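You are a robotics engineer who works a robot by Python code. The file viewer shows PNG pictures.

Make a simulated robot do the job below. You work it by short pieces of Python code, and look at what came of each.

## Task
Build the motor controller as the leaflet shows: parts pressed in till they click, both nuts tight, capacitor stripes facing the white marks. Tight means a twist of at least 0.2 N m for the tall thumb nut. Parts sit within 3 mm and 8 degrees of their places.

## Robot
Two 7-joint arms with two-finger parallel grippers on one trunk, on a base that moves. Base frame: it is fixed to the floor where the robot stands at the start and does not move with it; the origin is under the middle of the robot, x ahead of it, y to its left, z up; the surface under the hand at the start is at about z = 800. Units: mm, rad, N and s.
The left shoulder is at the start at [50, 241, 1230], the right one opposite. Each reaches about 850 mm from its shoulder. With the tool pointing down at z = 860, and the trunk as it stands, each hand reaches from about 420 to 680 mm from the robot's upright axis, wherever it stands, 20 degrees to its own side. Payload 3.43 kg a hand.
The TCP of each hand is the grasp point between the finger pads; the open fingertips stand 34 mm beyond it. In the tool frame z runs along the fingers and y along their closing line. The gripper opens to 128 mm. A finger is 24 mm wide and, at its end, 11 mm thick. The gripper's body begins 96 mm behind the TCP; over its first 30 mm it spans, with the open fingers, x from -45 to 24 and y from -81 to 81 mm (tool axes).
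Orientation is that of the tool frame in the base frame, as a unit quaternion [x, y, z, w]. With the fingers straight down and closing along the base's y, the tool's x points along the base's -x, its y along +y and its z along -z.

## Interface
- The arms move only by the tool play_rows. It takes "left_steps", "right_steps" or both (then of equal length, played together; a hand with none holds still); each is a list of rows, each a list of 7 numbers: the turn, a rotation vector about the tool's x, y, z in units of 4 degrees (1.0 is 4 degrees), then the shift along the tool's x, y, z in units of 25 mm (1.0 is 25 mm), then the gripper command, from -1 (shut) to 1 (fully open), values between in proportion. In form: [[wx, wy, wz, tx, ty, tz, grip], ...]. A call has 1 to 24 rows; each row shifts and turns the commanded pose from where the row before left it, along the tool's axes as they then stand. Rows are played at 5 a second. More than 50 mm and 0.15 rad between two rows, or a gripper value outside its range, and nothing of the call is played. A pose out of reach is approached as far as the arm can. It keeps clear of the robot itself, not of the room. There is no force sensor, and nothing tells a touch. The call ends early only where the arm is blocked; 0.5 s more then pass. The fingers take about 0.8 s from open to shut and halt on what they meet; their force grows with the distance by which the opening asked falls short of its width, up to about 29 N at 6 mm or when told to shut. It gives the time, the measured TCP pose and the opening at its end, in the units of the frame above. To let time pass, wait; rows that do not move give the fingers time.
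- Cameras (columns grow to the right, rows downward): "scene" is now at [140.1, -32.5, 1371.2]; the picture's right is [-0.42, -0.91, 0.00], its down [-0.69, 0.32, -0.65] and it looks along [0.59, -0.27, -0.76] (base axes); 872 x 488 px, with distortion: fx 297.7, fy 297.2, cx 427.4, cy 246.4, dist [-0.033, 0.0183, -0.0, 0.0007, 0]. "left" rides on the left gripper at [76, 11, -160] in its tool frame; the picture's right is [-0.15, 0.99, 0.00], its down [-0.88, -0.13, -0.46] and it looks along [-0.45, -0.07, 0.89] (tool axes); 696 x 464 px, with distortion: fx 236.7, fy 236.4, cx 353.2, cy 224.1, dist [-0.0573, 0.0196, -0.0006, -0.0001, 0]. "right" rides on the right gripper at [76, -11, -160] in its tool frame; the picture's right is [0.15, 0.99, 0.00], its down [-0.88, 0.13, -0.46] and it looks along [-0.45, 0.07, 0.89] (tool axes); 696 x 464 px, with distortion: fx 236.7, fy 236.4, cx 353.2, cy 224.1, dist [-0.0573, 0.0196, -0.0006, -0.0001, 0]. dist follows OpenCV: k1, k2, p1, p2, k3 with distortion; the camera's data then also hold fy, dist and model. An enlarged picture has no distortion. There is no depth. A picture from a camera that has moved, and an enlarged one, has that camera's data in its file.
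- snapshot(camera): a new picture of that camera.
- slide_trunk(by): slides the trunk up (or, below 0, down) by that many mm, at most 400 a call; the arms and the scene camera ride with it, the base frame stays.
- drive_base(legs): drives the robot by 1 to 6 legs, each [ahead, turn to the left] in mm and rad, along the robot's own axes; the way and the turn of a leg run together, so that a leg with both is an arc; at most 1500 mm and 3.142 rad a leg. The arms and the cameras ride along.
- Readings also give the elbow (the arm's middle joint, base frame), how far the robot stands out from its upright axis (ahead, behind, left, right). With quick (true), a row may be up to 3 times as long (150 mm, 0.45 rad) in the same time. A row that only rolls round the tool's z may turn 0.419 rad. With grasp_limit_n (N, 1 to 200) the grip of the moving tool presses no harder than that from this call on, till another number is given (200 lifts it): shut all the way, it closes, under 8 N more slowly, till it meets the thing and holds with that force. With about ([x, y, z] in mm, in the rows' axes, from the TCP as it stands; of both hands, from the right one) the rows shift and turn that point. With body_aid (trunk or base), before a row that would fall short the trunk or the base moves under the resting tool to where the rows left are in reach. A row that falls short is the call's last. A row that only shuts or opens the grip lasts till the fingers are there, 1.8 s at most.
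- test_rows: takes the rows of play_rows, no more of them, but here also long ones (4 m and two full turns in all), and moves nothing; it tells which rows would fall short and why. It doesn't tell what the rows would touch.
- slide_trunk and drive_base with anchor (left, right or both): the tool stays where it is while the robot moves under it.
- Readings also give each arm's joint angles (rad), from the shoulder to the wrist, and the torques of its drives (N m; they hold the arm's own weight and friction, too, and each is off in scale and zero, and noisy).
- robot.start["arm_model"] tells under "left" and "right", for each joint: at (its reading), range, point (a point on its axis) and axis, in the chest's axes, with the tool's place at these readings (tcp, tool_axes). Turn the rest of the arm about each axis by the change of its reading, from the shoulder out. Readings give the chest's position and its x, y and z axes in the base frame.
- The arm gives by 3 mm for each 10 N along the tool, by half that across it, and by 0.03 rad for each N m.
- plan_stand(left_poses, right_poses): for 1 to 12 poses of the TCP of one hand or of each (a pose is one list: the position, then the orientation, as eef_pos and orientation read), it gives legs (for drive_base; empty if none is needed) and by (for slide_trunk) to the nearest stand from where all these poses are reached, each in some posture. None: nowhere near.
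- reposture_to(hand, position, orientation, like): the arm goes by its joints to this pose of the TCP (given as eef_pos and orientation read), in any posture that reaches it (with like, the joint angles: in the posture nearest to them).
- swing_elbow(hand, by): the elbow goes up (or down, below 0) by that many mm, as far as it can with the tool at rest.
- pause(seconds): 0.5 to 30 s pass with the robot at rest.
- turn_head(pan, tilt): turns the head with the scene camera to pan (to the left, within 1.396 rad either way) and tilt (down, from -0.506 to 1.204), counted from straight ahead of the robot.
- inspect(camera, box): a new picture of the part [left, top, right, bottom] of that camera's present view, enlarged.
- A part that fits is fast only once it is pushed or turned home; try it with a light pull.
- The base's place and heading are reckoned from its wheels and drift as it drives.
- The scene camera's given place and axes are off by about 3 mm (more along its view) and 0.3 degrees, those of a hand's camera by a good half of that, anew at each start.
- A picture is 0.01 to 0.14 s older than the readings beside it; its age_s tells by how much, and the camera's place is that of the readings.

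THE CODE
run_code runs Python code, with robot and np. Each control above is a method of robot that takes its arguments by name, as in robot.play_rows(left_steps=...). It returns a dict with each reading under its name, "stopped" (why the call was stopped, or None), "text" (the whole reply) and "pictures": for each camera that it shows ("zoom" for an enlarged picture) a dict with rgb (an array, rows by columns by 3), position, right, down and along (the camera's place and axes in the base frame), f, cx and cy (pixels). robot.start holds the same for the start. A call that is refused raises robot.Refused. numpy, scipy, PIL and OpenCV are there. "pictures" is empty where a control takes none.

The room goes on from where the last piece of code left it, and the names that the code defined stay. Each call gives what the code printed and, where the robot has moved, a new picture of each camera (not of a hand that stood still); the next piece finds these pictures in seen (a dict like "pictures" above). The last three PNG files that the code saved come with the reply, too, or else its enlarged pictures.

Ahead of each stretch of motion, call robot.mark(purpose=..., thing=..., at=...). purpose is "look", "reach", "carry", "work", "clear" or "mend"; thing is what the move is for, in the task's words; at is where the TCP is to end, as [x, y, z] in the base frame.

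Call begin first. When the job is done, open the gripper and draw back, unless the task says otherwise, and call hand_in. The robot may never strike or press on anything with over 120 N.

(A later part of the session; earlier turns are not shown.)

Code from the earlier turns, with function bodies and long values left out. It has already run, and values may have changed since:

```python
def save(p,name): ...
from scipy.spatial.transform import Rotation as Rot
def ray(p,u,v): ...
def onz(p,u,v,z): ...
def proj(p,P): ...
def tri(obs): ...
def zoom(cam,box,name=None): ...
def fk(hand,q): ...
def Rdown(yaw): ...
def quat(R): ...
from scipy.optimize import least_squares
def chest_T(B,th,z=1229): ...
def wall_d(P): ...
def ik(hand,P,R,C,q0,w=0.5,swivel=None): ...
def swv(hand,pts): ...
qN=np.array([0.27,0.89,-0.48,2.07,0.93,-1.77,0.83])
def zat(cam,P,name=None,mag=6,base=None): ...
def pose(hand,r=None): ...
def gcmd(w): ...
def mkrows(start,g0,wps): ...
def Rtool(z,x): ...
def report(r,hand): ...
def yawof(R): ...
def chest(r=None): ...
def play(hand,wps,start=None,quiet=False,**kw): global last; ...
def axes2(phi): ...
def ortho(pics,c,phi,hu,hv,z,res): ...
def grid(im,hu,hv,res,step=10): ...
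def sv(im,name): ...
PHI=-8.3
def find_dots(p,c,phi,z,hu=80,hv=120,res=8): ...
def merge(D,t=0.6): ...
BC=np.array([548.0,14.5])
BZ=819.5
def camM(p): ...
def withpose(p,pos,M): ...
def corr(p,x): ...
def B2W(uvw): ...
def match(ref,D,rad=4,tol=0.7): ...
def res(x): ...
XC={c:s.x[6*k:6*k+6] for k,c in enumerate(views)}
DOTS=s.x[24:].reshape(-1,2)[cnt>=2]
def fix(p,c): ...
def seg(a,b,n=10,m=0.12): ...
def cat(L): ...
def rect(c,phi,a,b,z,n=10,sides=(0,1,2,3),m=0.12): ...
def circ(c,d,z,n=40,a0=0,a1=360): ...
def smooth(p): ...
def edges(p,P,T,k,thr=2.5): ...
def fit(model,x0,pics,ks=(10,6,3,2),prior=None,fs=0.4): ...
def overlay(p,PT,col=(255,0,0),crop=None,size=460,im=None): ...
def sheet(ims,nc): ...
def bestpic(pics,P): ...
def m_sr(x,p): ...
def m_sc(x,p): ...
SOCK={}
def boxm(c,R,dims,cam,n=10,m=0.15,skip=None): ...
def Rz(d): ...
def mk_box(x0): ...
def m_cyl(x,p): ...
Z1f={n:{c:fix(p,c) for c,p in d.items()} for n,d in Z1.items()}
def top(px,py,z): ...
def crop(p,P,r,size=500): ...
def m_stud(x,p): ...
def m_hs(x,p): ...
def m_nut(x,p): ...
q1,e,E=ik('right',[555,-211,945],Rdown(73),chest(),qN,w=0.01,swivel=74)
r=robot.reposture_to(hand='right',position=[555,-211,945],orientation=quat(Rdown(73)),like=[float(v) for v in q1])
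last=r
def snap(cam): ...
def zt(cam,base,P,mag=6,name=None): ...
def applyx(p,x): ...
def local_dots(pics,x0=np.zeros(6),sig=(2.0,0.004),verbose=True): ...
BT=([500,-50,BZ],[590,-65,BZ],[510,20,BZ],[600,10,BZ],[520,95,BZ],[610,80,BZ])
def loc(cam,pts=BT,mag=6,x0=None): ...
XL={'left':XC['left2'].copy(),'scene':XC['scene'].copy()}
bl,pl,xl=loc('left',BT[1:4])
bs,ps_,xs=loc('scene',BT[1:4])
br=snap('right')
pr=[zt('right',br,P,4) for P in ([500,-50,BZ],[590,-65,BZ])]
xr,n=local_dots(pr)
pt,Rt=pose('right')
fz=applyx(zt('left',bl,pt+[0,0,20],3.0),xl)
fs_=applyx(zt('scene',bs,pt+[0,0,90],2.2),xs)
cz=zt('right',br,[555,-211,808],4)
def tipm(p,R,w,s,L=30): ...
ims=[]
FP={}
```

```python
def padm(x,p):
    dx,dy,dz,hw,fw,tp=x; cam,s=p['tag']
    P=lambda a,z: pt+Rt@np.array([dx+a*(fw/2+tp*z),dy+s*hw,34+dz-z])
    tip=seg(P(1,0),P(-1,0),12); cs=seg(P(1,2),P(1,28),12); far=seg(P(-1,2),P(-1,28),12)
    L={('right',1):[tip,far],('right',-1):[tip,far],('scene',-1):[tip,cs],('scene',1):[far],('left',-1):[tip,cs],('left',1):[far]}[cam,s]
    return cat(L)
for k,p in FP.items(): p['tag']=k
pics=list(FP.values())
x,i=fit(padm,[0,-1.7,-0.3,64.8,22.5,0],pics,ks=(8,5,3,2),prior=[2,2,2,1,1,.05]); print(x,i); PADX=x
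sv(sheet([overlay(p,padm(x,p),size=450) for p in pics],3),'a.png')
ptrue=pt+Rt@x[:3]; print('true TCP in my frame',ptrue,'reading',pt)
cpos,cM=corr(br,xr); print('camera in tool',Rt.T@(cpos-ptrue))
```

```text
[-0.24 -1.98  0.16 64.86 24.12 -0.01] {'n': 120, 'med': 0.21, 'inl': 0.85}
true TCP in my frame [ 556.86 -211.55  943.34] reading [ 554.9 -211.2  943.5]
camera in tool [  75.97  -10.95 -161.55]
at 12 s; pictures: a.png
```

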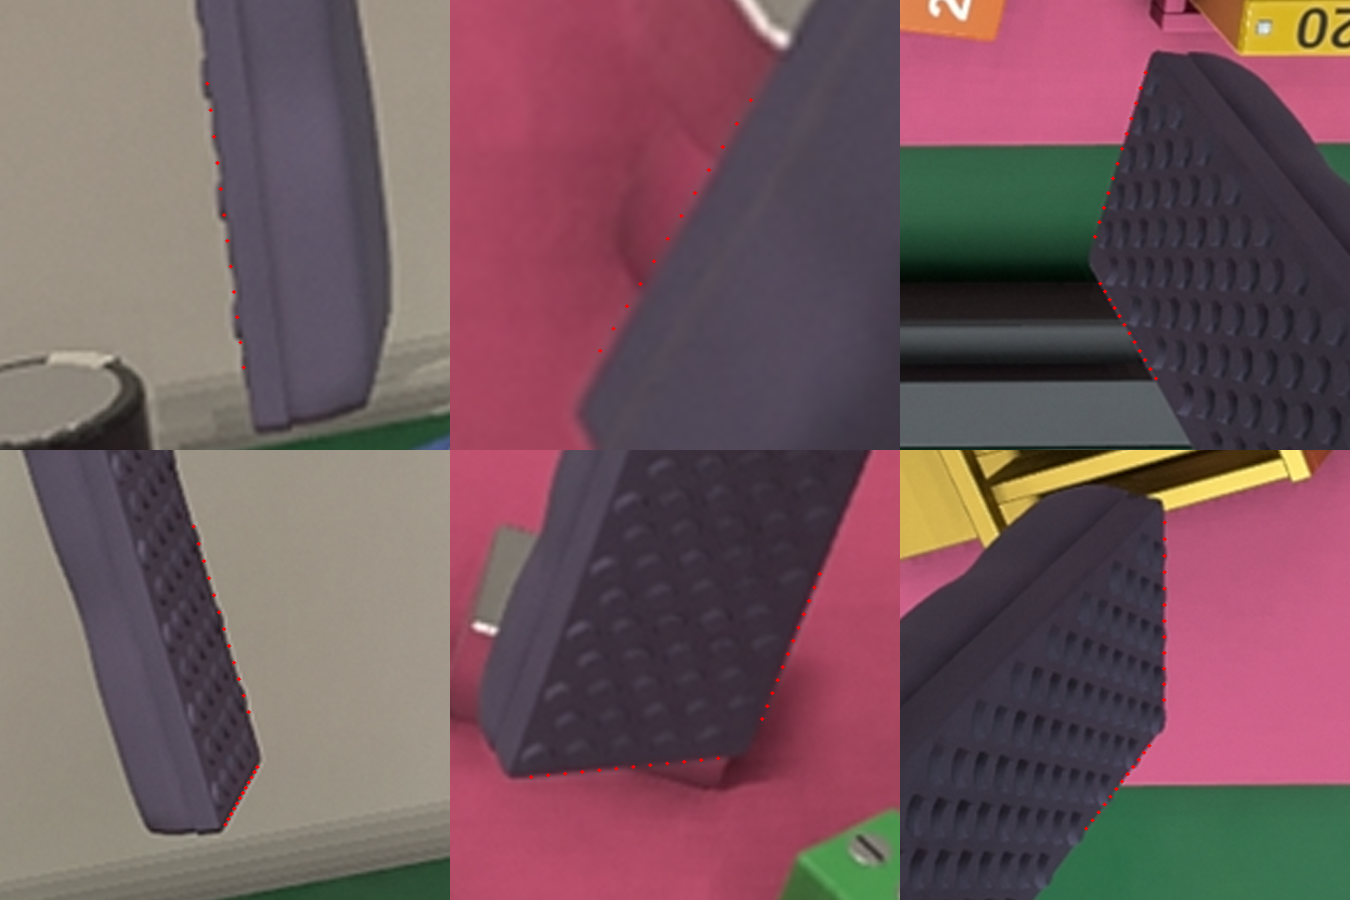

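```python
FL=np.diag([-1.,1,-1])
RH0=Rt@FL
XP=RH0.T@(cpos-ptrue); XM=RH0.T@cM     # right camera in the hand frame H (z up)
OFF=ptrue-pt
def inH(p): return withpose(p,XP,XM)
def hand_from_cam(pos,M):
    RH=M@XM.T; return pos-RH@XP,RH
def rbox(dims,rr,cam,n=10,z0=0.):
    """silhouette of a rounded box, bottom centre at (0,0,z0)"""
    hd=np.array(dims)/2; c=np.array([0,0,z0+hd[2]]); I=np.eye(3); Ps=[];Ts=[];Vs=[]
    for ax in range(3):
        o=[i for i in range(3) if i!=ax]
        for s1 in (1,-1):
            for s2 in (1,-1):
                mid=c+s1*(hd[o[0]]-rr)*I[o[0]]+s2*(hd[o[1]]-rr)*I[o[1]]
                nv=np.cross(I[ax],cam-mid); nv/=np.linalg.norm(nv)
                if nv@(s1*I[o[0]]+s2*I[o[1]])<0: nv=-nv
                v=(nv[o[0]]*s1>0.03)&(nv[o[1]]*s2>0.03)
                L=hd[ax]-rr-0.7; P,T=seg(mid+nv*rr-L*I[ax],mid+nv*rr+L*I[ax],n,0.0); Ps.append(P);Ts.append(T);Vs.append(np.full(n,v))
    return np.concatenate(Ps),np.concatenate(Ts),np.concatenate(Vs)
def allv(PT): return PT[0],PT[1],np.ones(len(PT[0]),bool)
def cat3(L): return tuple(np.concatenate([l[i] for l in L]) for i in range(3))
def hidden(cam,P,lo,hi):
    d=P-cam; d=np.where(np.abs(d)<1e-9,1e-9,d); t1=(lo-cam)/d; t2=(hi-cam)/d
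    tn=np.minimum(t1,t2).max(1); tf=np.maximum(t1,t2).min(1)
    return (tn<tf)&(tn<1.0)&(tf>0)
def finger_hidden(camH,PH,w):
    h=np.zeros(len(PH),bool)
    for s in (1,-1):
        ys=sorted([s*(w/2-0.4),s*(w/2+13)]); h|=hidden(camH,PH,np.array([-13,ys[0],-35.]),np.array([13,ys[1],90.]))
    return h
def posed(local,hand=None,w=None):
    """local(cam_local,extra)->(P,T,vis); x=[px,py,pz,rx,ry,yaw(deg),extra...]; hand=(p,RH) of the frame the fit runs in"""
    vis={}
    def m(x,p):
        R=Rot.from_rotvec(np.radians([x[3],x[4],0])).as_matrix()@Rz(x[5]); cam=np.array(p['position'])
        P,T,v=local(R.T@(cam-x[:3]),x[6:]); P=P@R.T+x[:3]; T=T@R.T
        if id(p) not in vis:
            if w is not None:
                hp,hR=hand if hand is not None else (np.zeros(3),np.eye(3))
                v=v&~finger_hidden(hR.T@(cam-hp),(P-hp)@hR,w)
            vis[id(p)]=v
        v=vis[id(p)]; return P[v],T[v]
    return m
def L_chip(cam,e):
    return cat3([rbox([e[0],e[1],e[2]],e[3],cam),allv(rect([0,0],0,e[4],e[5],e[2]+e[6]))])
pics=list(Z1f['chip'].values())+[applyx(zt('right',br,[555,-211,808],6),xr)]
m=posed(L_chip); x,i=fit(m,[555,-211.1,802,0,0,-16.95,30,40,12,1,22,32,0.1],pics,ks=(6,4,3,2),prior=[2,2,.5,0,0,2,.5,.5,.5,.5,2,2,.2]); print(x,i)
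sv(sheet([overlay(p,m(x,p),size=400) for p in pics],3),'a.png'); CH=x
```

```text
[ 555.08 -211.27  802.33    0.      0.    -17.2    29.97   39.87   12.08    1.26   21.88   31.97   -0.03] {'n': 467, 'med': 0.18, 'inl': 0.95}
at 12 s; pictures: a.png
```

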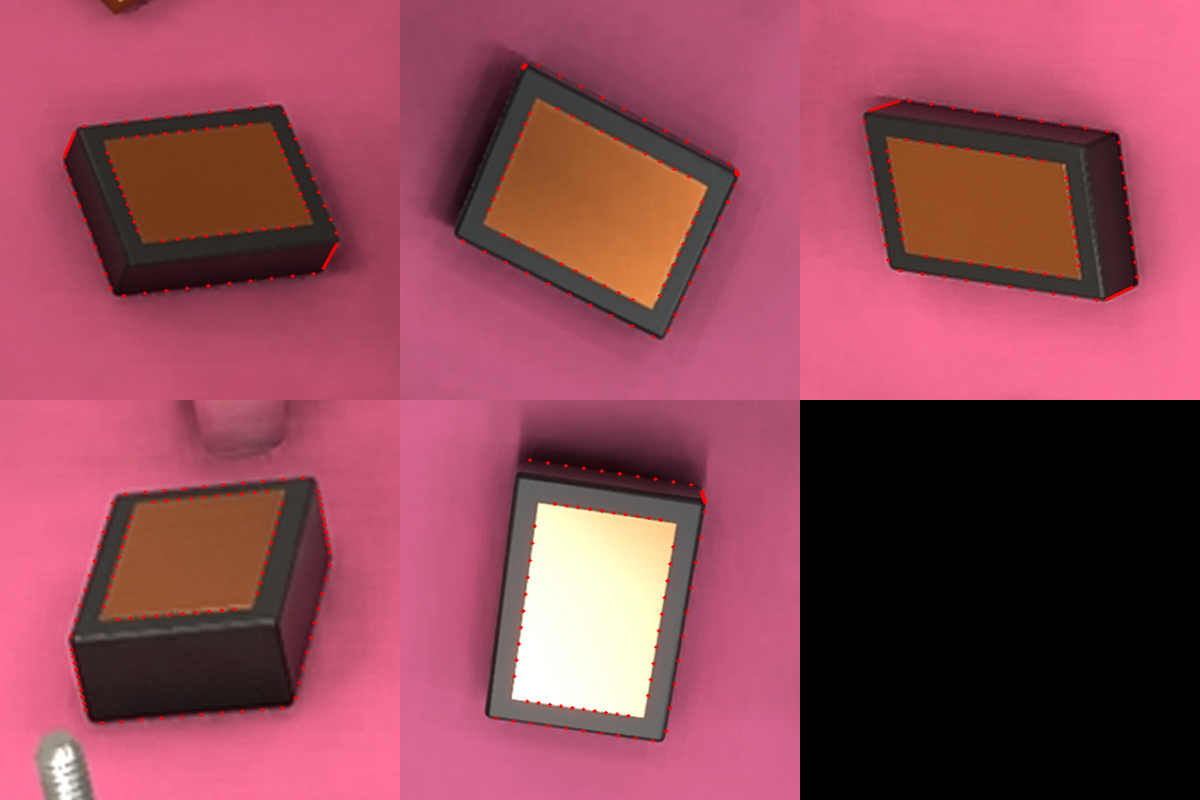

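```python
MZ=802.3
tgt=np.array([CH[0],CH[1],MZ+5.8+34])-OFF
robot.mark(purpose='reach',thing='chip',at=[float(v) for v in tgt])
r=play('right',[dict(p=tgt+[0,0,14],R=Rdown(CH[5]+90),g=gcmd(40),gnow=True,v=22),dict(p=tgt+[0,0,4],n=1),dict(p=tgt,n=1)])
def inhand(local,x0,prior,mag=4,name='a.png',ks=(12,8,4,3,2),show=True):
    b=snap('right'); w=last['right_grip_width']
    p=inH(zt('right',inH(b),np.array(x0[:3])+[0,0,8],mag)); m=posed(local,w=w)
    x,i=fit(m,x0,[p],ks=ks,prior=prior); print('in hand',x[:6],i)
    if show: sv(overlay(p,m(x,p),size=600),name)
    return x,p
pt,Rt=pose('right')
zb=MZ-(pt+OFF)[2]
x,p=inhand(L_chip,[0,0,zb,0,0,-90,30,40,12,1.2,21.9,31.95,0],[2,2,2,.3,.3,2,0,0,0,0,0,0,0]); print(zb)
```

```text
right t 13.5 p [ 552.8 -211.1  843.4] yaw 73.01 z-axis [-0.01 -0.   -1.  ] w 40.5 stopped None
   q [0.251, 1.152, -0.518, 1.953, 1.107, -1.517, -0.714] tq [5.82, 9.21, 5.7, 3.17, -0.11, 0.11, 0.02] elbow [289.6, -353.7, 1106.2] wall 152
   err [-0.32 -0.18  1.14] [-0.11  0.34  0.21]
in hand [  0.93  -0.23 -40.14  -0.06  -0.32 -90.08] {'n': 90, 'med': 0.13, 'inl': 0.98}
-40.9385738011772
at 14 s; pictures: scene, right, a.png
```

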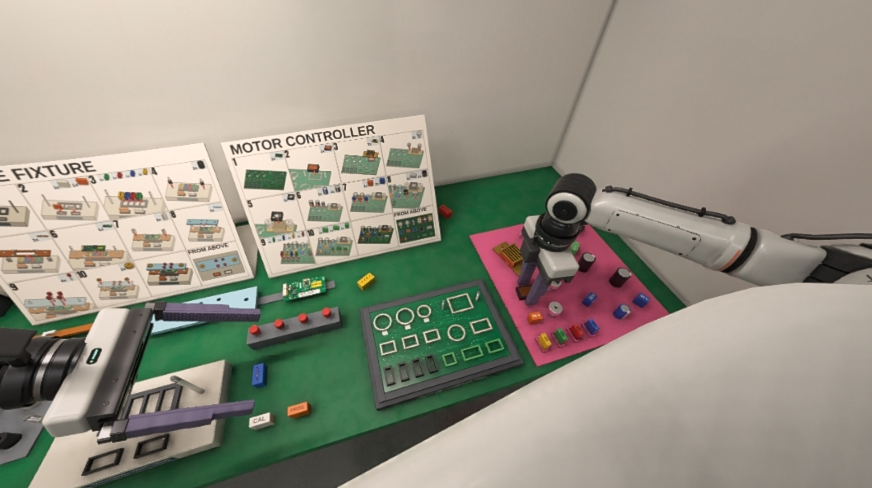

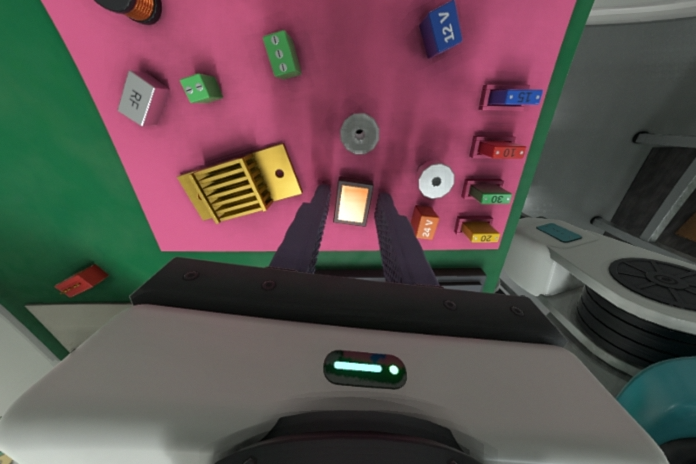

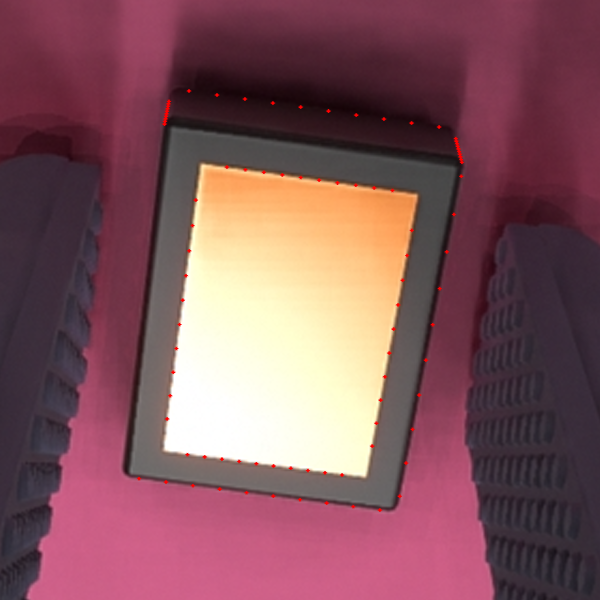

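```python
def grip(w=None,g=None,**kw):
    return play('right',[dict(g=(gcmd(w) if g is None else g),n=1)],**kw)
r=grip(g=-1)
x,p=inhand(L_chip,list(x[:6])+[30,40,12,1.2,21.9,31.95,0],[2,2,2,.5,.5,2,0,0,0,0,0,0,0]); INH=x
```

```text
right t 14.3 p [ 552.7 -211.1  843.4] yaw 73.01 z-axis [-0.01 -0.   -1.  ] w 29.0 stopped None
   q [0.251, 1.152, -0.518, 1.953, 1.105, -1.517, -0.714] tq [6.49, 8.7, 5.65, 2.93, 0.01, -0.01, -0.01] elbow [289.6, -353.7, 1106.2] wall 152
   err [-0.1  0.   0. ] [0. 0. 0.]
in hand [  0.89  -0.17 -40.06  -0.48  -0.32 -89.87] {'n': 83, 'med': 0.21, 'inl': 0.94}
at 14 s; pictures: scene, right, a.png
```

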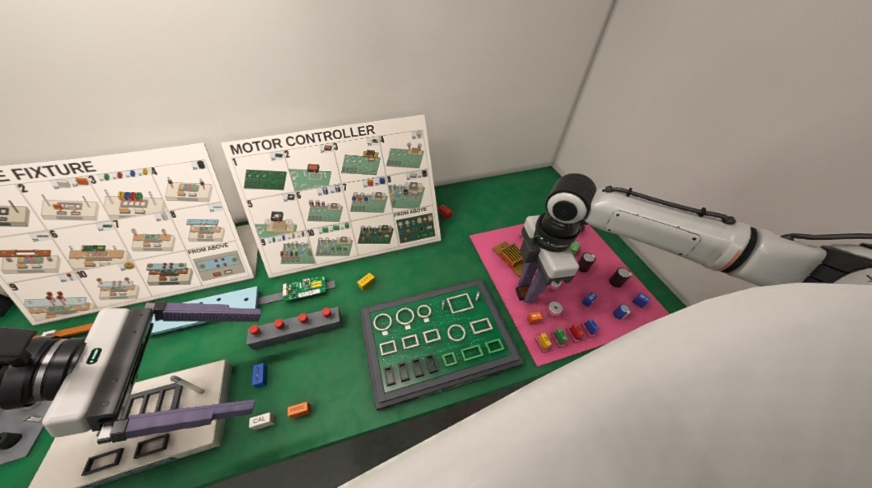

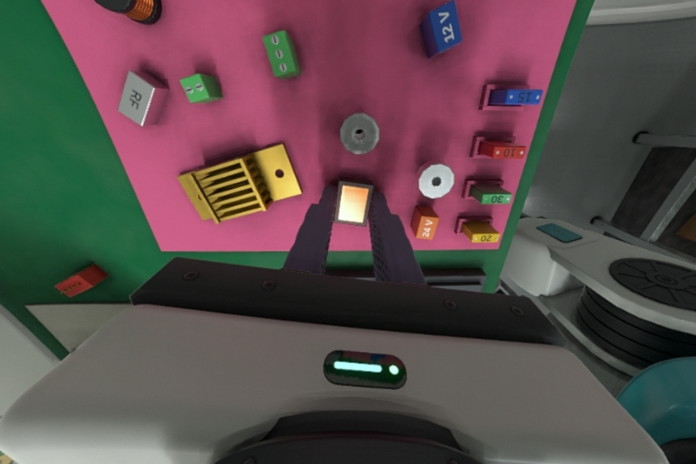

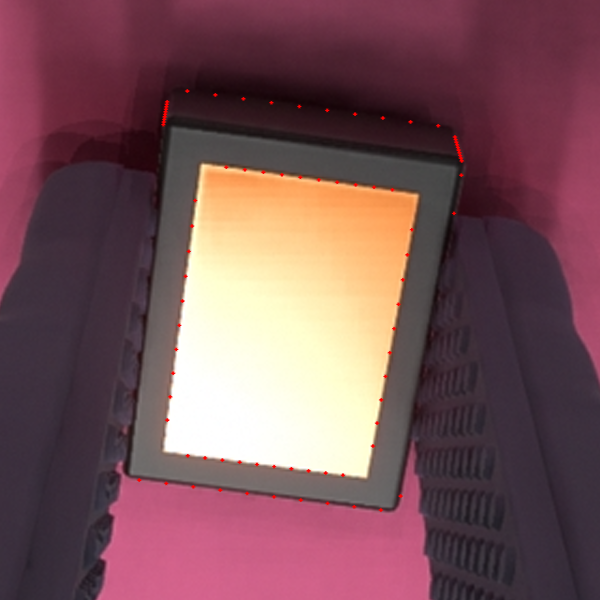

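```python
def hop(p0,R0,p1,R1,zsafe,rise=18,vmax=42,v0=9,v1=5,wmax=0.14,g=None,gat=0.0,turn=None):
    """vertical to zsafe, rounded arc 'rise' above it, vertical down. Returns single-row waypoints."""
    p0=np.array(p0,float); p1=np.array(p1,float); z0=max(zsafe,p0[2]); z1=max(zsafe,p1[2]); zt_=max(z0,z1)+rise
    a=np.array([p0[0],p0[1],z0]); b=np.array([p1[0],p1[1],z1]); d=b-a; d[2]=0; L=np.linalg.norm(d); e=d/max(L,1e-9); k=min(L/2,45)
    A=np.array([a[0],a[1],zt_]); Bq=np.array([b[0],b[1],zt_]); t=np.linspace(0,1,60)[:,None]
    bez=lambda x,y,z:(1-t)**2*x+2*t*(1-t)*y+t*t*z
    lin=lambda x,y:x+(y-x)*t
    P=np.concatenate([lin(p0,a),bez(a,A,A+k*e),lin(A+k*e,Bq-k*e),bez(Bq-k*e,Bq,b),lin(b,p1)])
    ds=np.r_[0,np.linalg.norm(np.diff(P,axis=0),axis=1)]; s=np.cumsum(ds)
    f=np.clip((s-s[59])/max(s[239]-s[59],1e-9),0,1); f=0.6*f+0.4*f*f*(3-2*f)
    rv=Rot.from_matrix(R1@R0.T).as_rotvec()
    if turn is not None and abs(np.degrees(rv[2])-turn)>90: rv=rv*(1-2*np.pi/np.linalg.norm(rv))
    v=np.minimum(vmax,np.minimum(np.sqrt(v0**2+2*9*s),np.sqrt(v1**2+2*7*(s[-1]-s))))
    dt=np.maximum(ds/v,np.r_[0,np.diff(f)]*np.linalg.norm(rv)/wmax); T=np.cumsum(dt); n=int(np.ceil(T[-1]))
    wps=[]
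    for i in range(1,n+1):
        ti=T[-1]*i/n; fi=np.interp(ti,T,f)
        wp=dict(p=np.array([np.interp(ti,T,P[:,j]) for j in range(3)]),R=Rot.from_rotvec(rv*fi).as_matrix()@R0,n=1)
        if g is not None and fi>gat: wp['g']=g
        wps.append(wp)
    return wps
HIST=[]
def truepose(pts=None,mag=4):
    """hand pose (H frame) in my frame from the board's dots; also returns the wide picture with that pose"""
    b=snap('right'); pt,Rt=pose('right'); RH=Rt@FL
    g=withpose(b,pt+OFF+RH@XP,RH@XM)
    if pts is None: pts=[B2W(uv) for uv in ((20,-50),(-35,-55),(20,5),(-35,10),(20,70),(-35,75),(55,-20))]
    pics=[]
    for P in pts:
        cc=(P-g['position'])@camM(g)
        if cc[2]<=0: continue
        u,v=proj(g,P)
        if -20<u<716 and -20<v<290: pics.append(withpose(zt('right',g,P,mag),g['position'],camM(g)))
    x,n=local_dots(pics,verbose=False); pos,M=corr(g,x); hp,hR=hand_from_cam(pos,M)
    HIST.append(dict(read=(pt,Rt),given=(np.array(b['position']),camM(b)),cam=(pos,M),n=n))
    print('dots',n,'true-read',hp-pt,np.degrees(Rot.from_matrix(hR@RH.T).as_rotvec()),'| true-given cam',pos-b['position'],np.degrees(Rot.from_matrix(M@camM(b).T).as_rotvec()))
    return hp,hR,withpose(b,pos,M)
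def partT(x): return np.array(x[:3]),Rot.from_rotvec(np.radians([x[3],x[4],0])).as_matrix()@Rz(x[5])
PHB=PHI-0.06
S=B2W(SOCK['chip'][:2]); psi=PHB-INH[5]
tg=S+[0,0,4+4]-Rz(psi)@INH[:3]-OFF
robot.mark(purpose='carry',thing='chip',at=[float(v) for v in tg-[0,0,8]])
p0,R0=pose('right')
wps=hop(p0,R0,tg,Rdown(psi),895); print(len(wps))
r=play('right',wps)
hp,hR,wide=truepose()
x,p=inhand(L_chip,list(INH[:6])+[30,40,12,1.2,21.9,31.95,0],[2,2,2,.5,.5,2,0,0,0,0,0,0,0]); INH=x
pp,pR=partT(x); pw=hp+hR@pp; Rw=hR@pR
print('part - socket',pw-S,'rot',np.degrees(Rot.from_matrix(Rw@Rz(PHB).T).as_rotvec()))
```

```text
10
right t 16.7 p [585.6 -61.1 868. ] yaw 81.49 z-axis [ 0.01  0.   -1.  ] w 29.0 stopped None
   q [0.705, 0.826, -0.934, 1.99, 1.04, -1.717, -0.483] tq [9.37, 3.96, 5.59, 3.35, -0.06, 0.03, -0.02] elbow [392.4, -289.6, 1068.6] wall 230
   err [ 1.57 -0.85  0.28] [ 0.14 -0.34 -0.02]
dots 30 true-read [ 0.65  0.1  -0.69] [ 0.09 -0.13 -0.03] | true-given cam [-0.   -1.49  1.35] [-0.15 -0.14 -0.14]
in hand [  0.74  -0.19 -39.84  -0.64   0.07 -89.95] {'n': 71, 'med': 0.14, 'inl': 0.89}
part - socket [ 0.58 -0.39  7.97] rot [ 0.06 -1.08 -0.13]
at 17 s; pictures: scene, right, a.png
```

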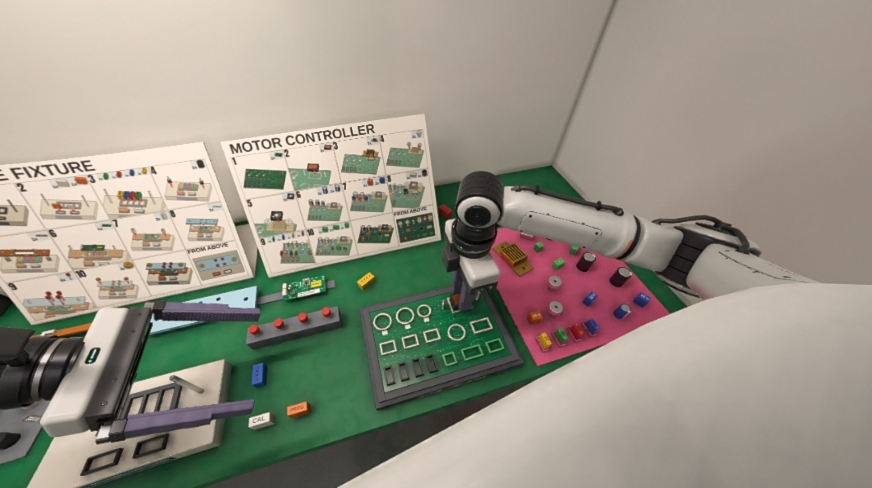

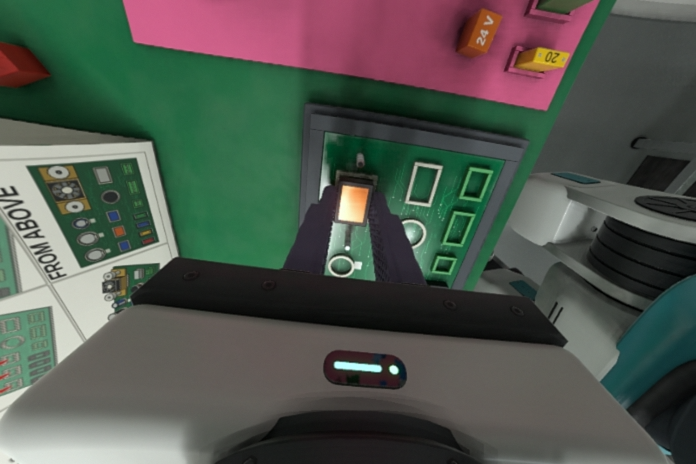

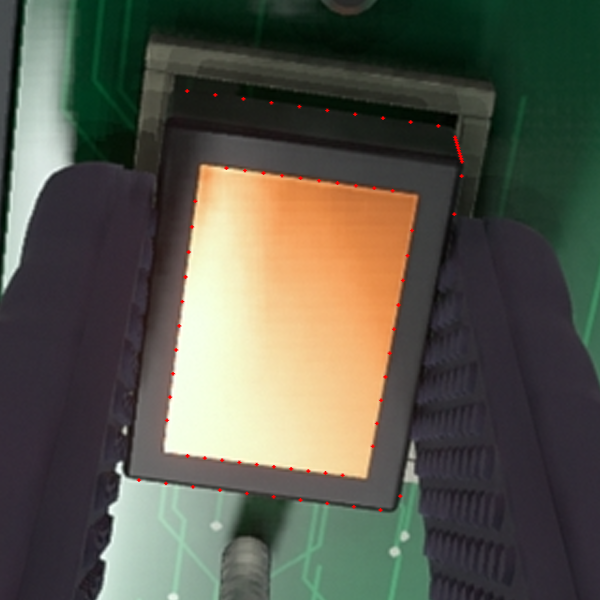

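```python
def sidecam(cam,P,mag=6):
    b=snap(cam); pics=[zt(cam,b,Q,6) for Q in (BT[0],BT[1],BT[2],BT[3],BT[4])]
    x,n=local_dots(pics,XL[cam],verbose=False); XL[cam]=x
    return applyx(zt(cam,applyx(b,x),P,mag),x)
def toW(x,hp,hR):
    pp,pR=partT(x); pw=hp+hR@pp; Rw=hR@pR
    yaw=np.degrees(np.arctan2(Rw[1,0],Rw[0,0])); tv=np.degrees(Rot.from_matrix(Rw@Rz(yaw).T).as_rotvec())
    return np.array([*pw,tv[0],tv[1],yaw,*x[6:]])
def toH(x,hp,hR): return toW(x,-hR.T@hp,hR.T)
def joint(local,xH,hp,hR,wide,prior,cams=('left','scene'),mag=4,name='a.png',ks=(6,4,3,2),hz=8):
    xw=toW(xH,hp,hR); c=xw[:3]+[0,0,hz]
    pics=[withpose(zt('right',wide,c,mag),wide['position'],camM(wide))]+[sidecam(k,c) for k in cams]
    m=posed(local,hand=(hp,hR),w=last['right_grip_width'])
    x,i=fit(m,xw,pics,ks=ks,prior=list(prior)+[0]*(len(xw)-len(prior)))
    sv(sheet([overlay(p,m(x,p),size=520) for p in pics],3),name); print('joint',x[:6],i,'inH',toH(x,hp,hR)[:6])
    return x,pics
xw,pics=joint(L_chip,INH,hp,hR,wide,[1,1,1,.7,.7,1],cams=('left',))
print(xw[:3]-S,xw[5]-PHB)
```

```text
joint [586.82 -60.45 828.15  -0.18  -0.78  -8.29] {'n': 144, 'med': 0.19, 'inl': 0.92} inH [  0.42  -0.19 -39.17  -0.37   0.35 -89.74]
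[ 0.53 -0.71  8.65] 0.07399630997096196
at 17 s; pictures: a.png
```

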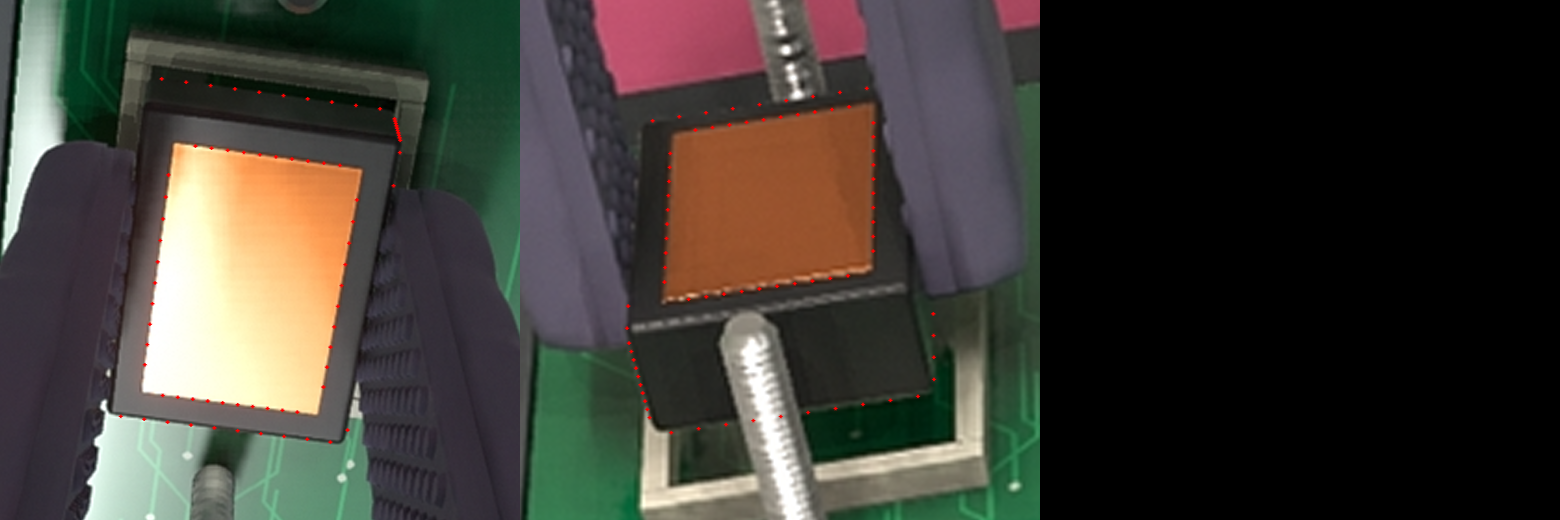

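```python
def rel(dp,drot=(0,0,0),pivot=None,n=1,g=None,quiet=False,**kw):
    """shift the point 'pivot' (H frame) by dp and turn by drot (deg, base axes)"""
    p0,R0=pose('right'); dR=Rot.from_rotvec(np.radians(drot)).as_matrix(); RH=R0@FL
    pv=RH@np.array(pivot if pivot is not None else [0,0,0.])
    wp=dict(p=p0+np.array(dp)+pv-dR@pv,R=dR@R0,n=n)
    if g is not None: wp['g']=g
    return play('right',[wp],quiet=quiet,**kw)
INH=toH(xw,hp,hR)
def where(xH,S,yaw,pts=None):
    global hp,hR,wide
    hp,hR,wide=truepose(pts); xw=toW(xH,hp,hR); e=np.r_[xw[:3]-S,xw[3:5],(xw[5]-yaw+180)%360-180]
    print('part-socket',e); return e
e=np.r_[xw[:3]-S,xw[3:5],xw[5]-PHB]
r=rel([-e[0],-e[1],5.3-e[2]],[0.1,0.6,-e[5]],INH[:3],n=2)
e=where(INH,S,PHB)
```

```text
right t 17.4 p [584.8 -60.4 865.6] yaw 81.40 z-axis [-0.    0.01 -1.  ] w 29.0 stopped None
   q [0.7, 0.824, -0.935, 1.979, 1.042, -1.71, -0.49] tq [8.56, 3.36, 5.39, 3.52, -0.12, 0.11, -0.04] elbow [393.7, -292.7, 1065.3] wall 227
   err [-0.68  0.06  0.95] [ 0.26 -0.14 -0.01]
dots 32 true-read [ 1.16 -0.67 -1.93] [-0.07 -0.1   0.02] | true-given cam [ 1.01 -1.72  1.75] [ 0.01 -0.12 -0.15]
part-socket [-0.1  -0.65  5.01  0.02 -0.3   0.04]
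at 17 s; pictures: scene, right, 197_zoom.png, 198_zoom.png, 199_zoom.png
```

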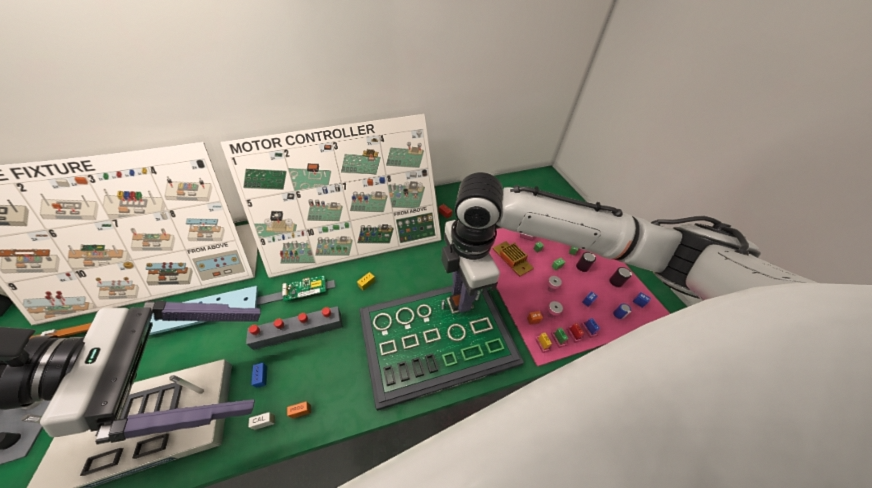

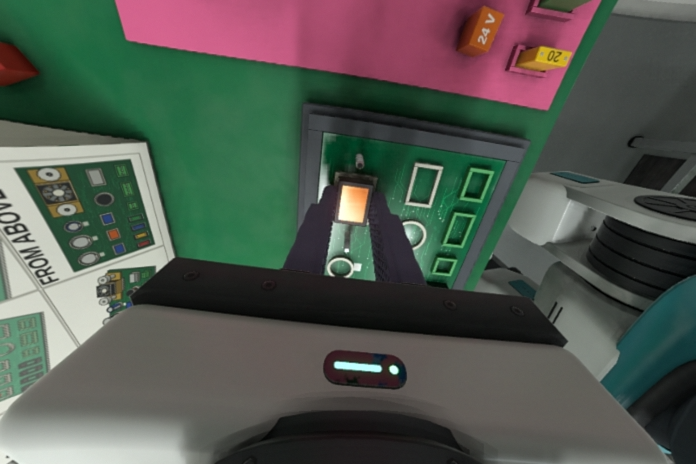

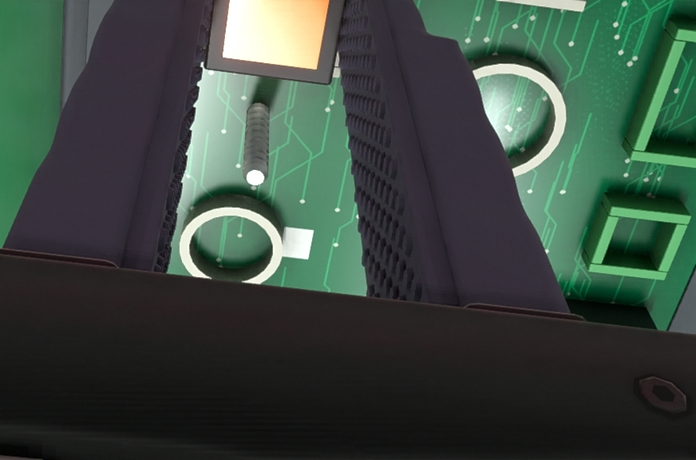

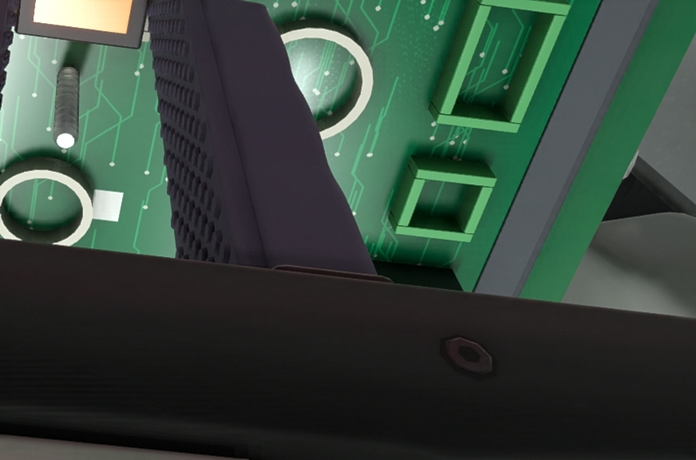

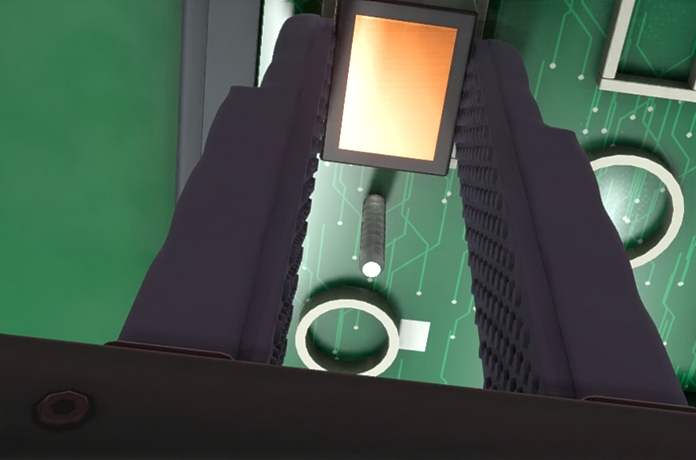

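```python
def relpath(steps,quiet=False,**kw):
    """steps: (dx,dy,dz[,grip]) in base axes, one row each"""
    p0,R0=pose('right'); wps=[]; p=p0.copy()
    for s in steps:
        p=p+np.array(s[:3]); wp=dict(p=p,n=1)
        if len(s)>3: wp['g']=s[3]
        wps.append(wp)
    return play('right',wps,quiet=quiet,**kw)
def look(P,name='a.png',mag=4,cams=('left',),r=(170,110)):
    ims=[]
    for cam,rr in zip(('right',)+tuple(cams),(r[0],r[1],r[1])):
        b=snap(cam); p=zt(cam,b,P,mag if cam=='right' else 6); ims.append(overlay(p,np.array([P]),crop=rr,size=420))
    sv(sheet(ims,len(ims)),name)
r=relpath([(0.1,0.7,-0.4),(0,0,-1.5),(0,0,-1.6)])
e=where(INH,S,PHB); look(S+[0,0,8])
```

```text
right t 18.3 p [585.9 -59.4 862.1] yaw 81.56 z-axis [-0.    0.01 -1.  ] w 29.0 stopped None
   q [0.698, 0.82, -0.939, 1.972, 1.037, -1.707, -0.492] tq [8.63, 3.19, 5.32, 3.15, -0.1, 0.14, -0.05] elbow [392.7, -287.8, 1067.2] wall 232
   err [1.  0.3 0. ] [ 0.   -0.    0.16]
dots 31 true-read [ 0.57 -0.91 -1.02] [-0.07 -0.12 -0.12] | true-given cam [ 0.32 -0.85 -0.14] [-0.14 -0.09 -0.16]
part-socket [ 0.43  0.12  2.42  0.02 -0.31  0.06]
at 18 s; pictures: scene, a.png
```

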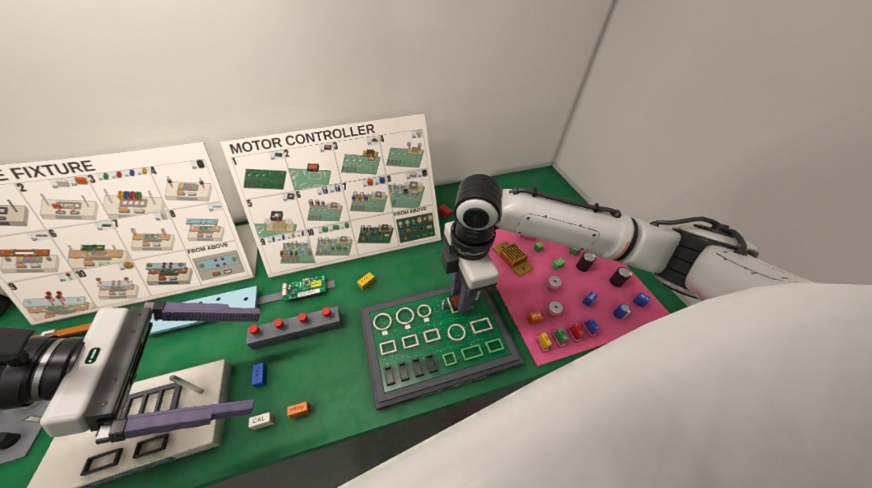

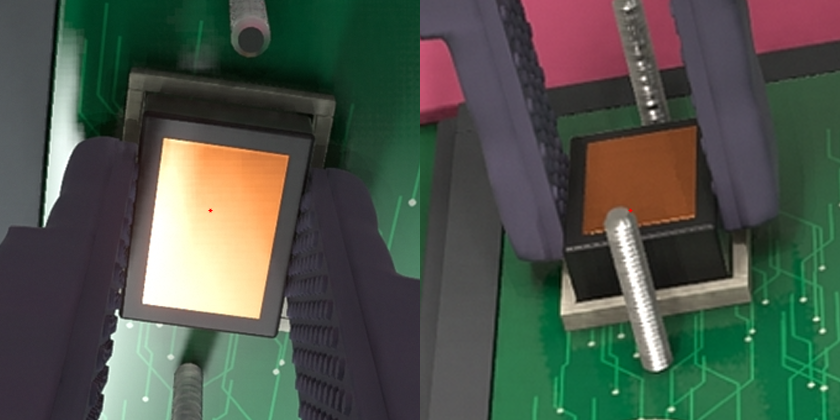

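```python
def jac(q):
    p,R,pts,ax=fk('right',q); c,Rc=chest()
    return np.concatenate([Rc@np.cross(ax,p-pts).T/1000,Rc@ax.T],0)
def tq(): return np.array(last['right_joint torques'])
def force(t0):
    J=jac(np.array(last['right_joint angles'])); W=1/np.array([.6,.6,.4,.4,.12,.12,.05])
    f=np.linalg.lstsq((J.T*W[:,None])[:,:3],(tq()-t0)*W,rcond=None)[0]; return f
t0=tq()
robot.mark(purpose='work',thing='chip',at=[float(v) for v in pose('right')[0]-[0,0,2.4]])
r=relpath([(-0.3,0,-2.4),(0,0,-2.4),(0,0,-2.2)])
print('force',force(t0)); e=where(INH,S,PHB)
xw,pics=joint(L_chip,INH,hp,hR,wide,[1,1,1,.7,.7,1],cams=('left',)); print(xw[:3]-S)
```

```text
right t 19.0 p [584.2 -59.4 859.9] yaw 81.65 z-axis [-0.  0. -1.] w 29.0 stopped None
   q [0.695, 0.815, -0.944, 1.965, 1.028, -1.703, -0.494] tq [6.27, 2.82, 2.63, 1.2, -0.35, 0.61, -0.06] elbow [390.7, -289.5, 1066.2] wall 230
   err [-1.4  0.   4.8] [-0.32  0.02  0.09]
force [  2.09   0.93 -11.27]
dots 32 true-read [ 2.24 -0.74 -1.29] [-0.01 -0.21 -0.22] | true-given cam [-0.13 -1.16  1.24] [ 0.   -0.23 -0.16]
part-socket [ 0.44  0.11 -0.06 -0.23 -0.38  0.04]
joint [586.65 -59.49 819.27  -0.04  -0.03  -8.61] {'n': 144, 'med': 0.23, 'inl': 0.9} inH [  0.55  -0.09 -39.34  -0.     0.21 -90.04]
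[ 0.35  0.25 -0.23]
at 19 s; pictures: scene, a.png
```

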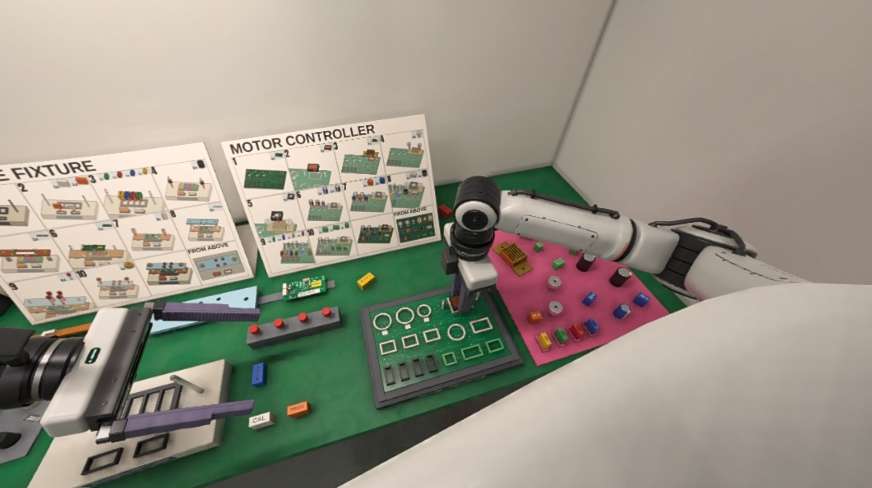

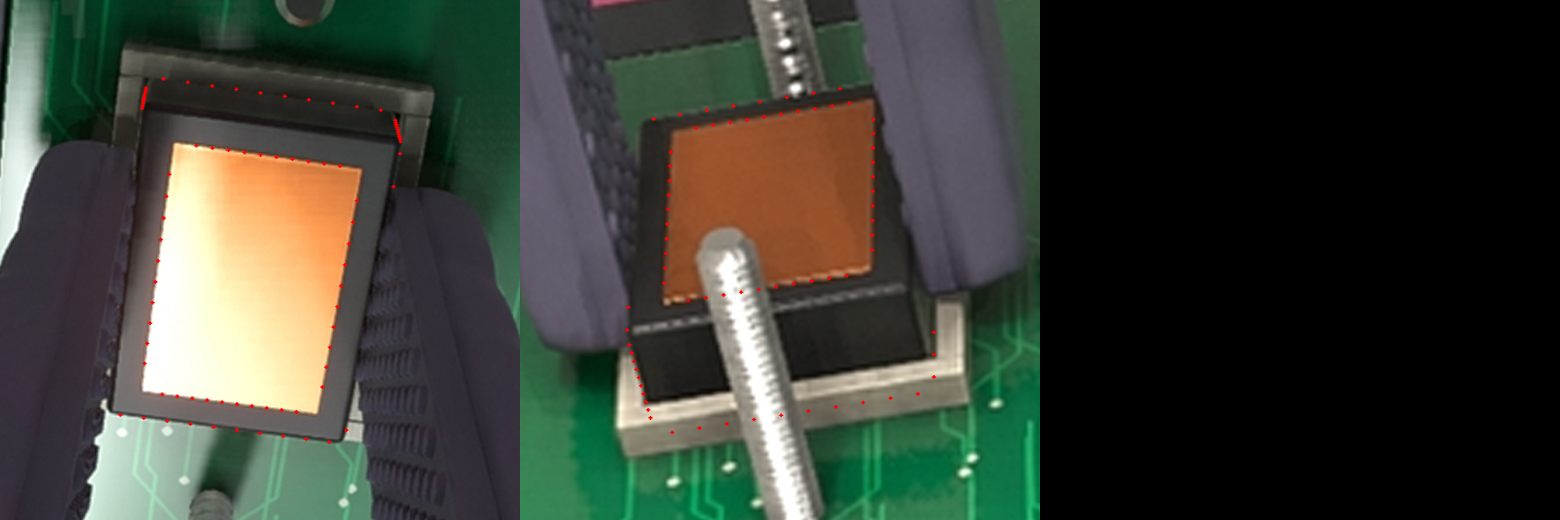

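```python
r=relpath([(0,0,1.6)])
print('force',force(t0)); e=where(INH,S,PHB); look(S+[0,0,8])
```

```text
right t 19.3 p [584.3 -59.4 860. ] yaw 81.65 z-axis [-0.  0. -1.] w 29.0 stopped None
   q [0.696, 0.815, -0.944, 1.965, 1.028, -1.705, -0.494] tq [7.06, 3.35, 3.58, 2.19, -0.18, 0.44, 0.02] elbow [390.7, -289.5, 1066.2] wall 230
   err [ 0.1  0.  -1.5] [-0.16  0.01  0.  ]
force [ 1.    0.68 -6.77]
dots 32 true-read [ 2.18 -0.71 -1.4 ] [ 0.14 -0.19 -0.2 ] | true-given cam [-0.07 -1.18  1.25] [-0.01 -0.24 -0.17]
part-socket [ 0.46  0.12 -0.06 -0.25 -0.35  0.07]
at 19 s; pictures: scene, a.png
```

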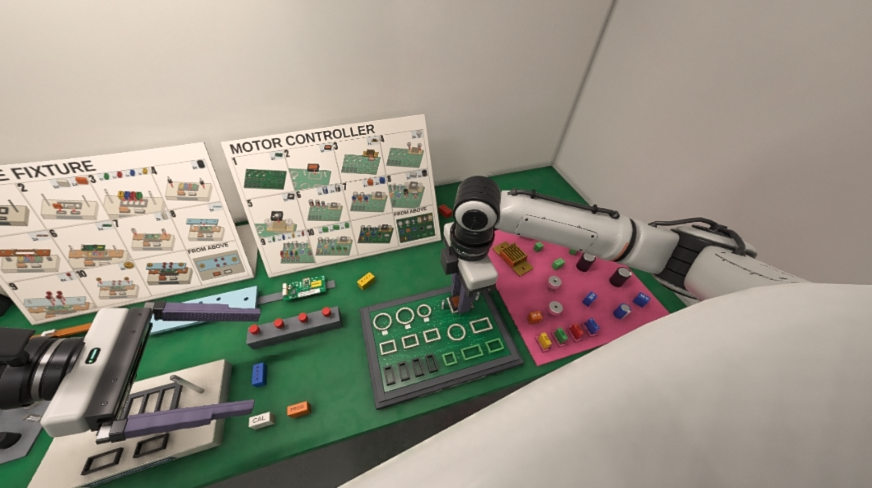

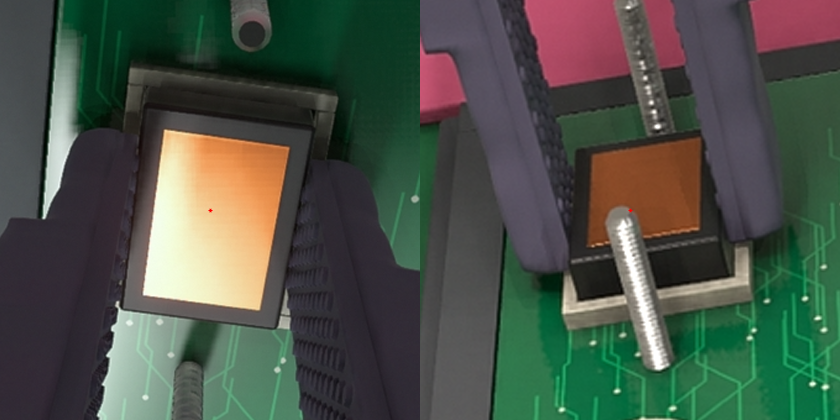

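```python
r=relpath([(0,0,3),(0,0,2.5)])
print('force',force(t0)); e=where(INH,S,PHB)
xw,pics=joint(L_chip,INH,hp,hR,wide,[1,1,1,.7,.7,1],cams=('left',)); print(xw[:3]-S)
```

```text
right t 20.0 p [583.6 -59.5 861.2] yaw 81.56 z-axis [-0.    0.01 -1.  ] w 29.0 stopped None
   q [0.695, 0.82, -0.941, 1.974, 1.033, -1.703, -0.49] tq [9.38, 3.73, 5.67, 3.16, 0.02, 0.05, -0.05] elbow [394.9, -287.4, 1063.8] wall 233
   err [-0.7 -0.1 -4.3] [ 0.32 -0.02 -0.09]
force [-0.5  -0.27  1.88]
dots 32 true-read [ 2.18 -0.57 -1.89] [ 0.07 -0.21 -0.09] | true-given cam [ 0.84 -0.36  0.42] [-0.01 -0.25 -0.12]
part-socket [-0.21  0.34  0.65  0.   -0.39  0.08]
joint [586.07 -59.29 820.02   0.2   -0.17  -8.48] {'n': 155, 'med': 0.23, 'inl': 0.86} inH [  0.53  -0.16 -39.3   -0.13   0.19 -89.95]
[-0.22  0.45  0.52]
at 20 s; pictures: scene, a.png
```

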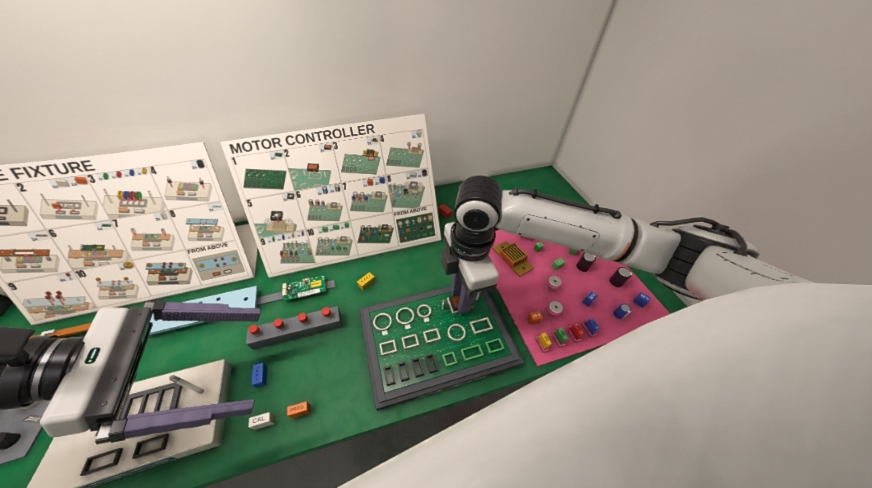

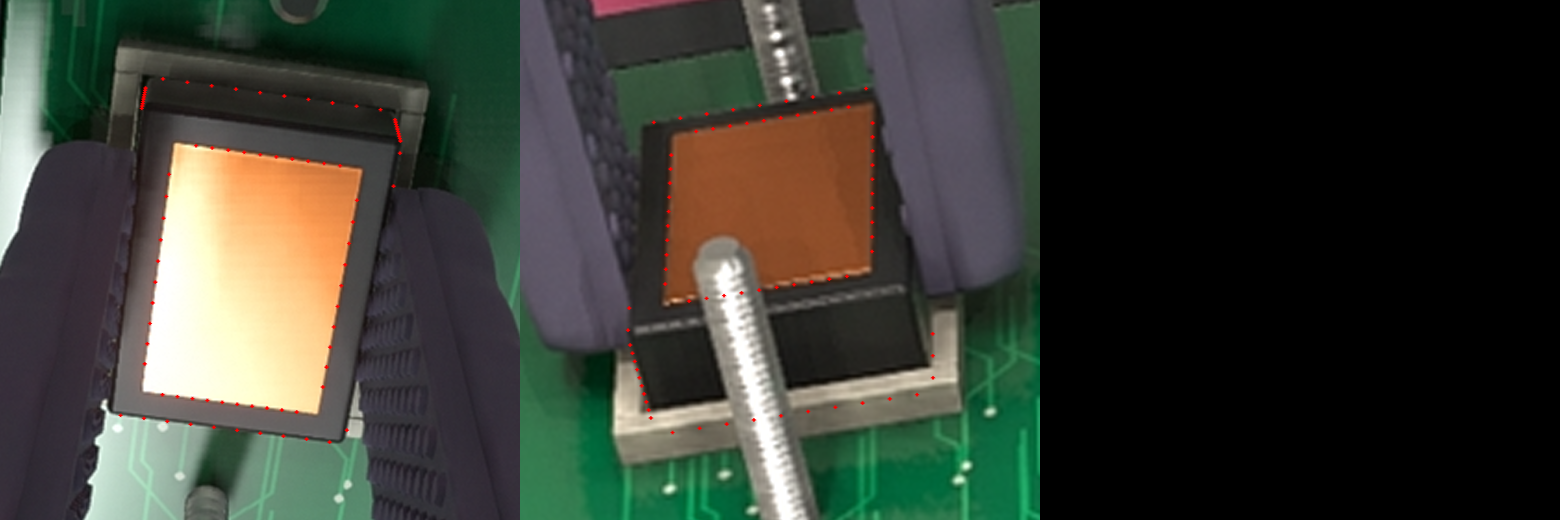

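```python
r=relpath([(0,0,1.6)])
print('force',force(t0)); e=where(INH,S,PHB); look(S+[0,0,8])
```

```text
right t 20.4 p [583.5 -59.  862.3] yaw 81.56 z-axis [-0.    0.01 -1.  ] w 29.0 stopped None
   q [0.696, 0.82, -0.937, 1.976, 1.037, -1.707, -0.49] tq [9.23, 3.98, 5.52, 3.52, 0.04, -0.03, 0.0] elbow [391.5, -291.6, 1064.6] wall 228
   err [-0.1  0.5 -0.5] [0. 0. 0.]
force [-0.91 -0.44  2.18]
dots 31 true-read [ 2.5  -1.11 -0.93] [ 0.1  -0.17 -0.1 ] | true-given cam [ 0.57 -1.08  0.04] [ 0.07 -0.11 -0.16]
part-socket [-0.02  0.32  2.71  0.03 -0.35  0.08]
at 20 s; pictures: scene, a.png
```

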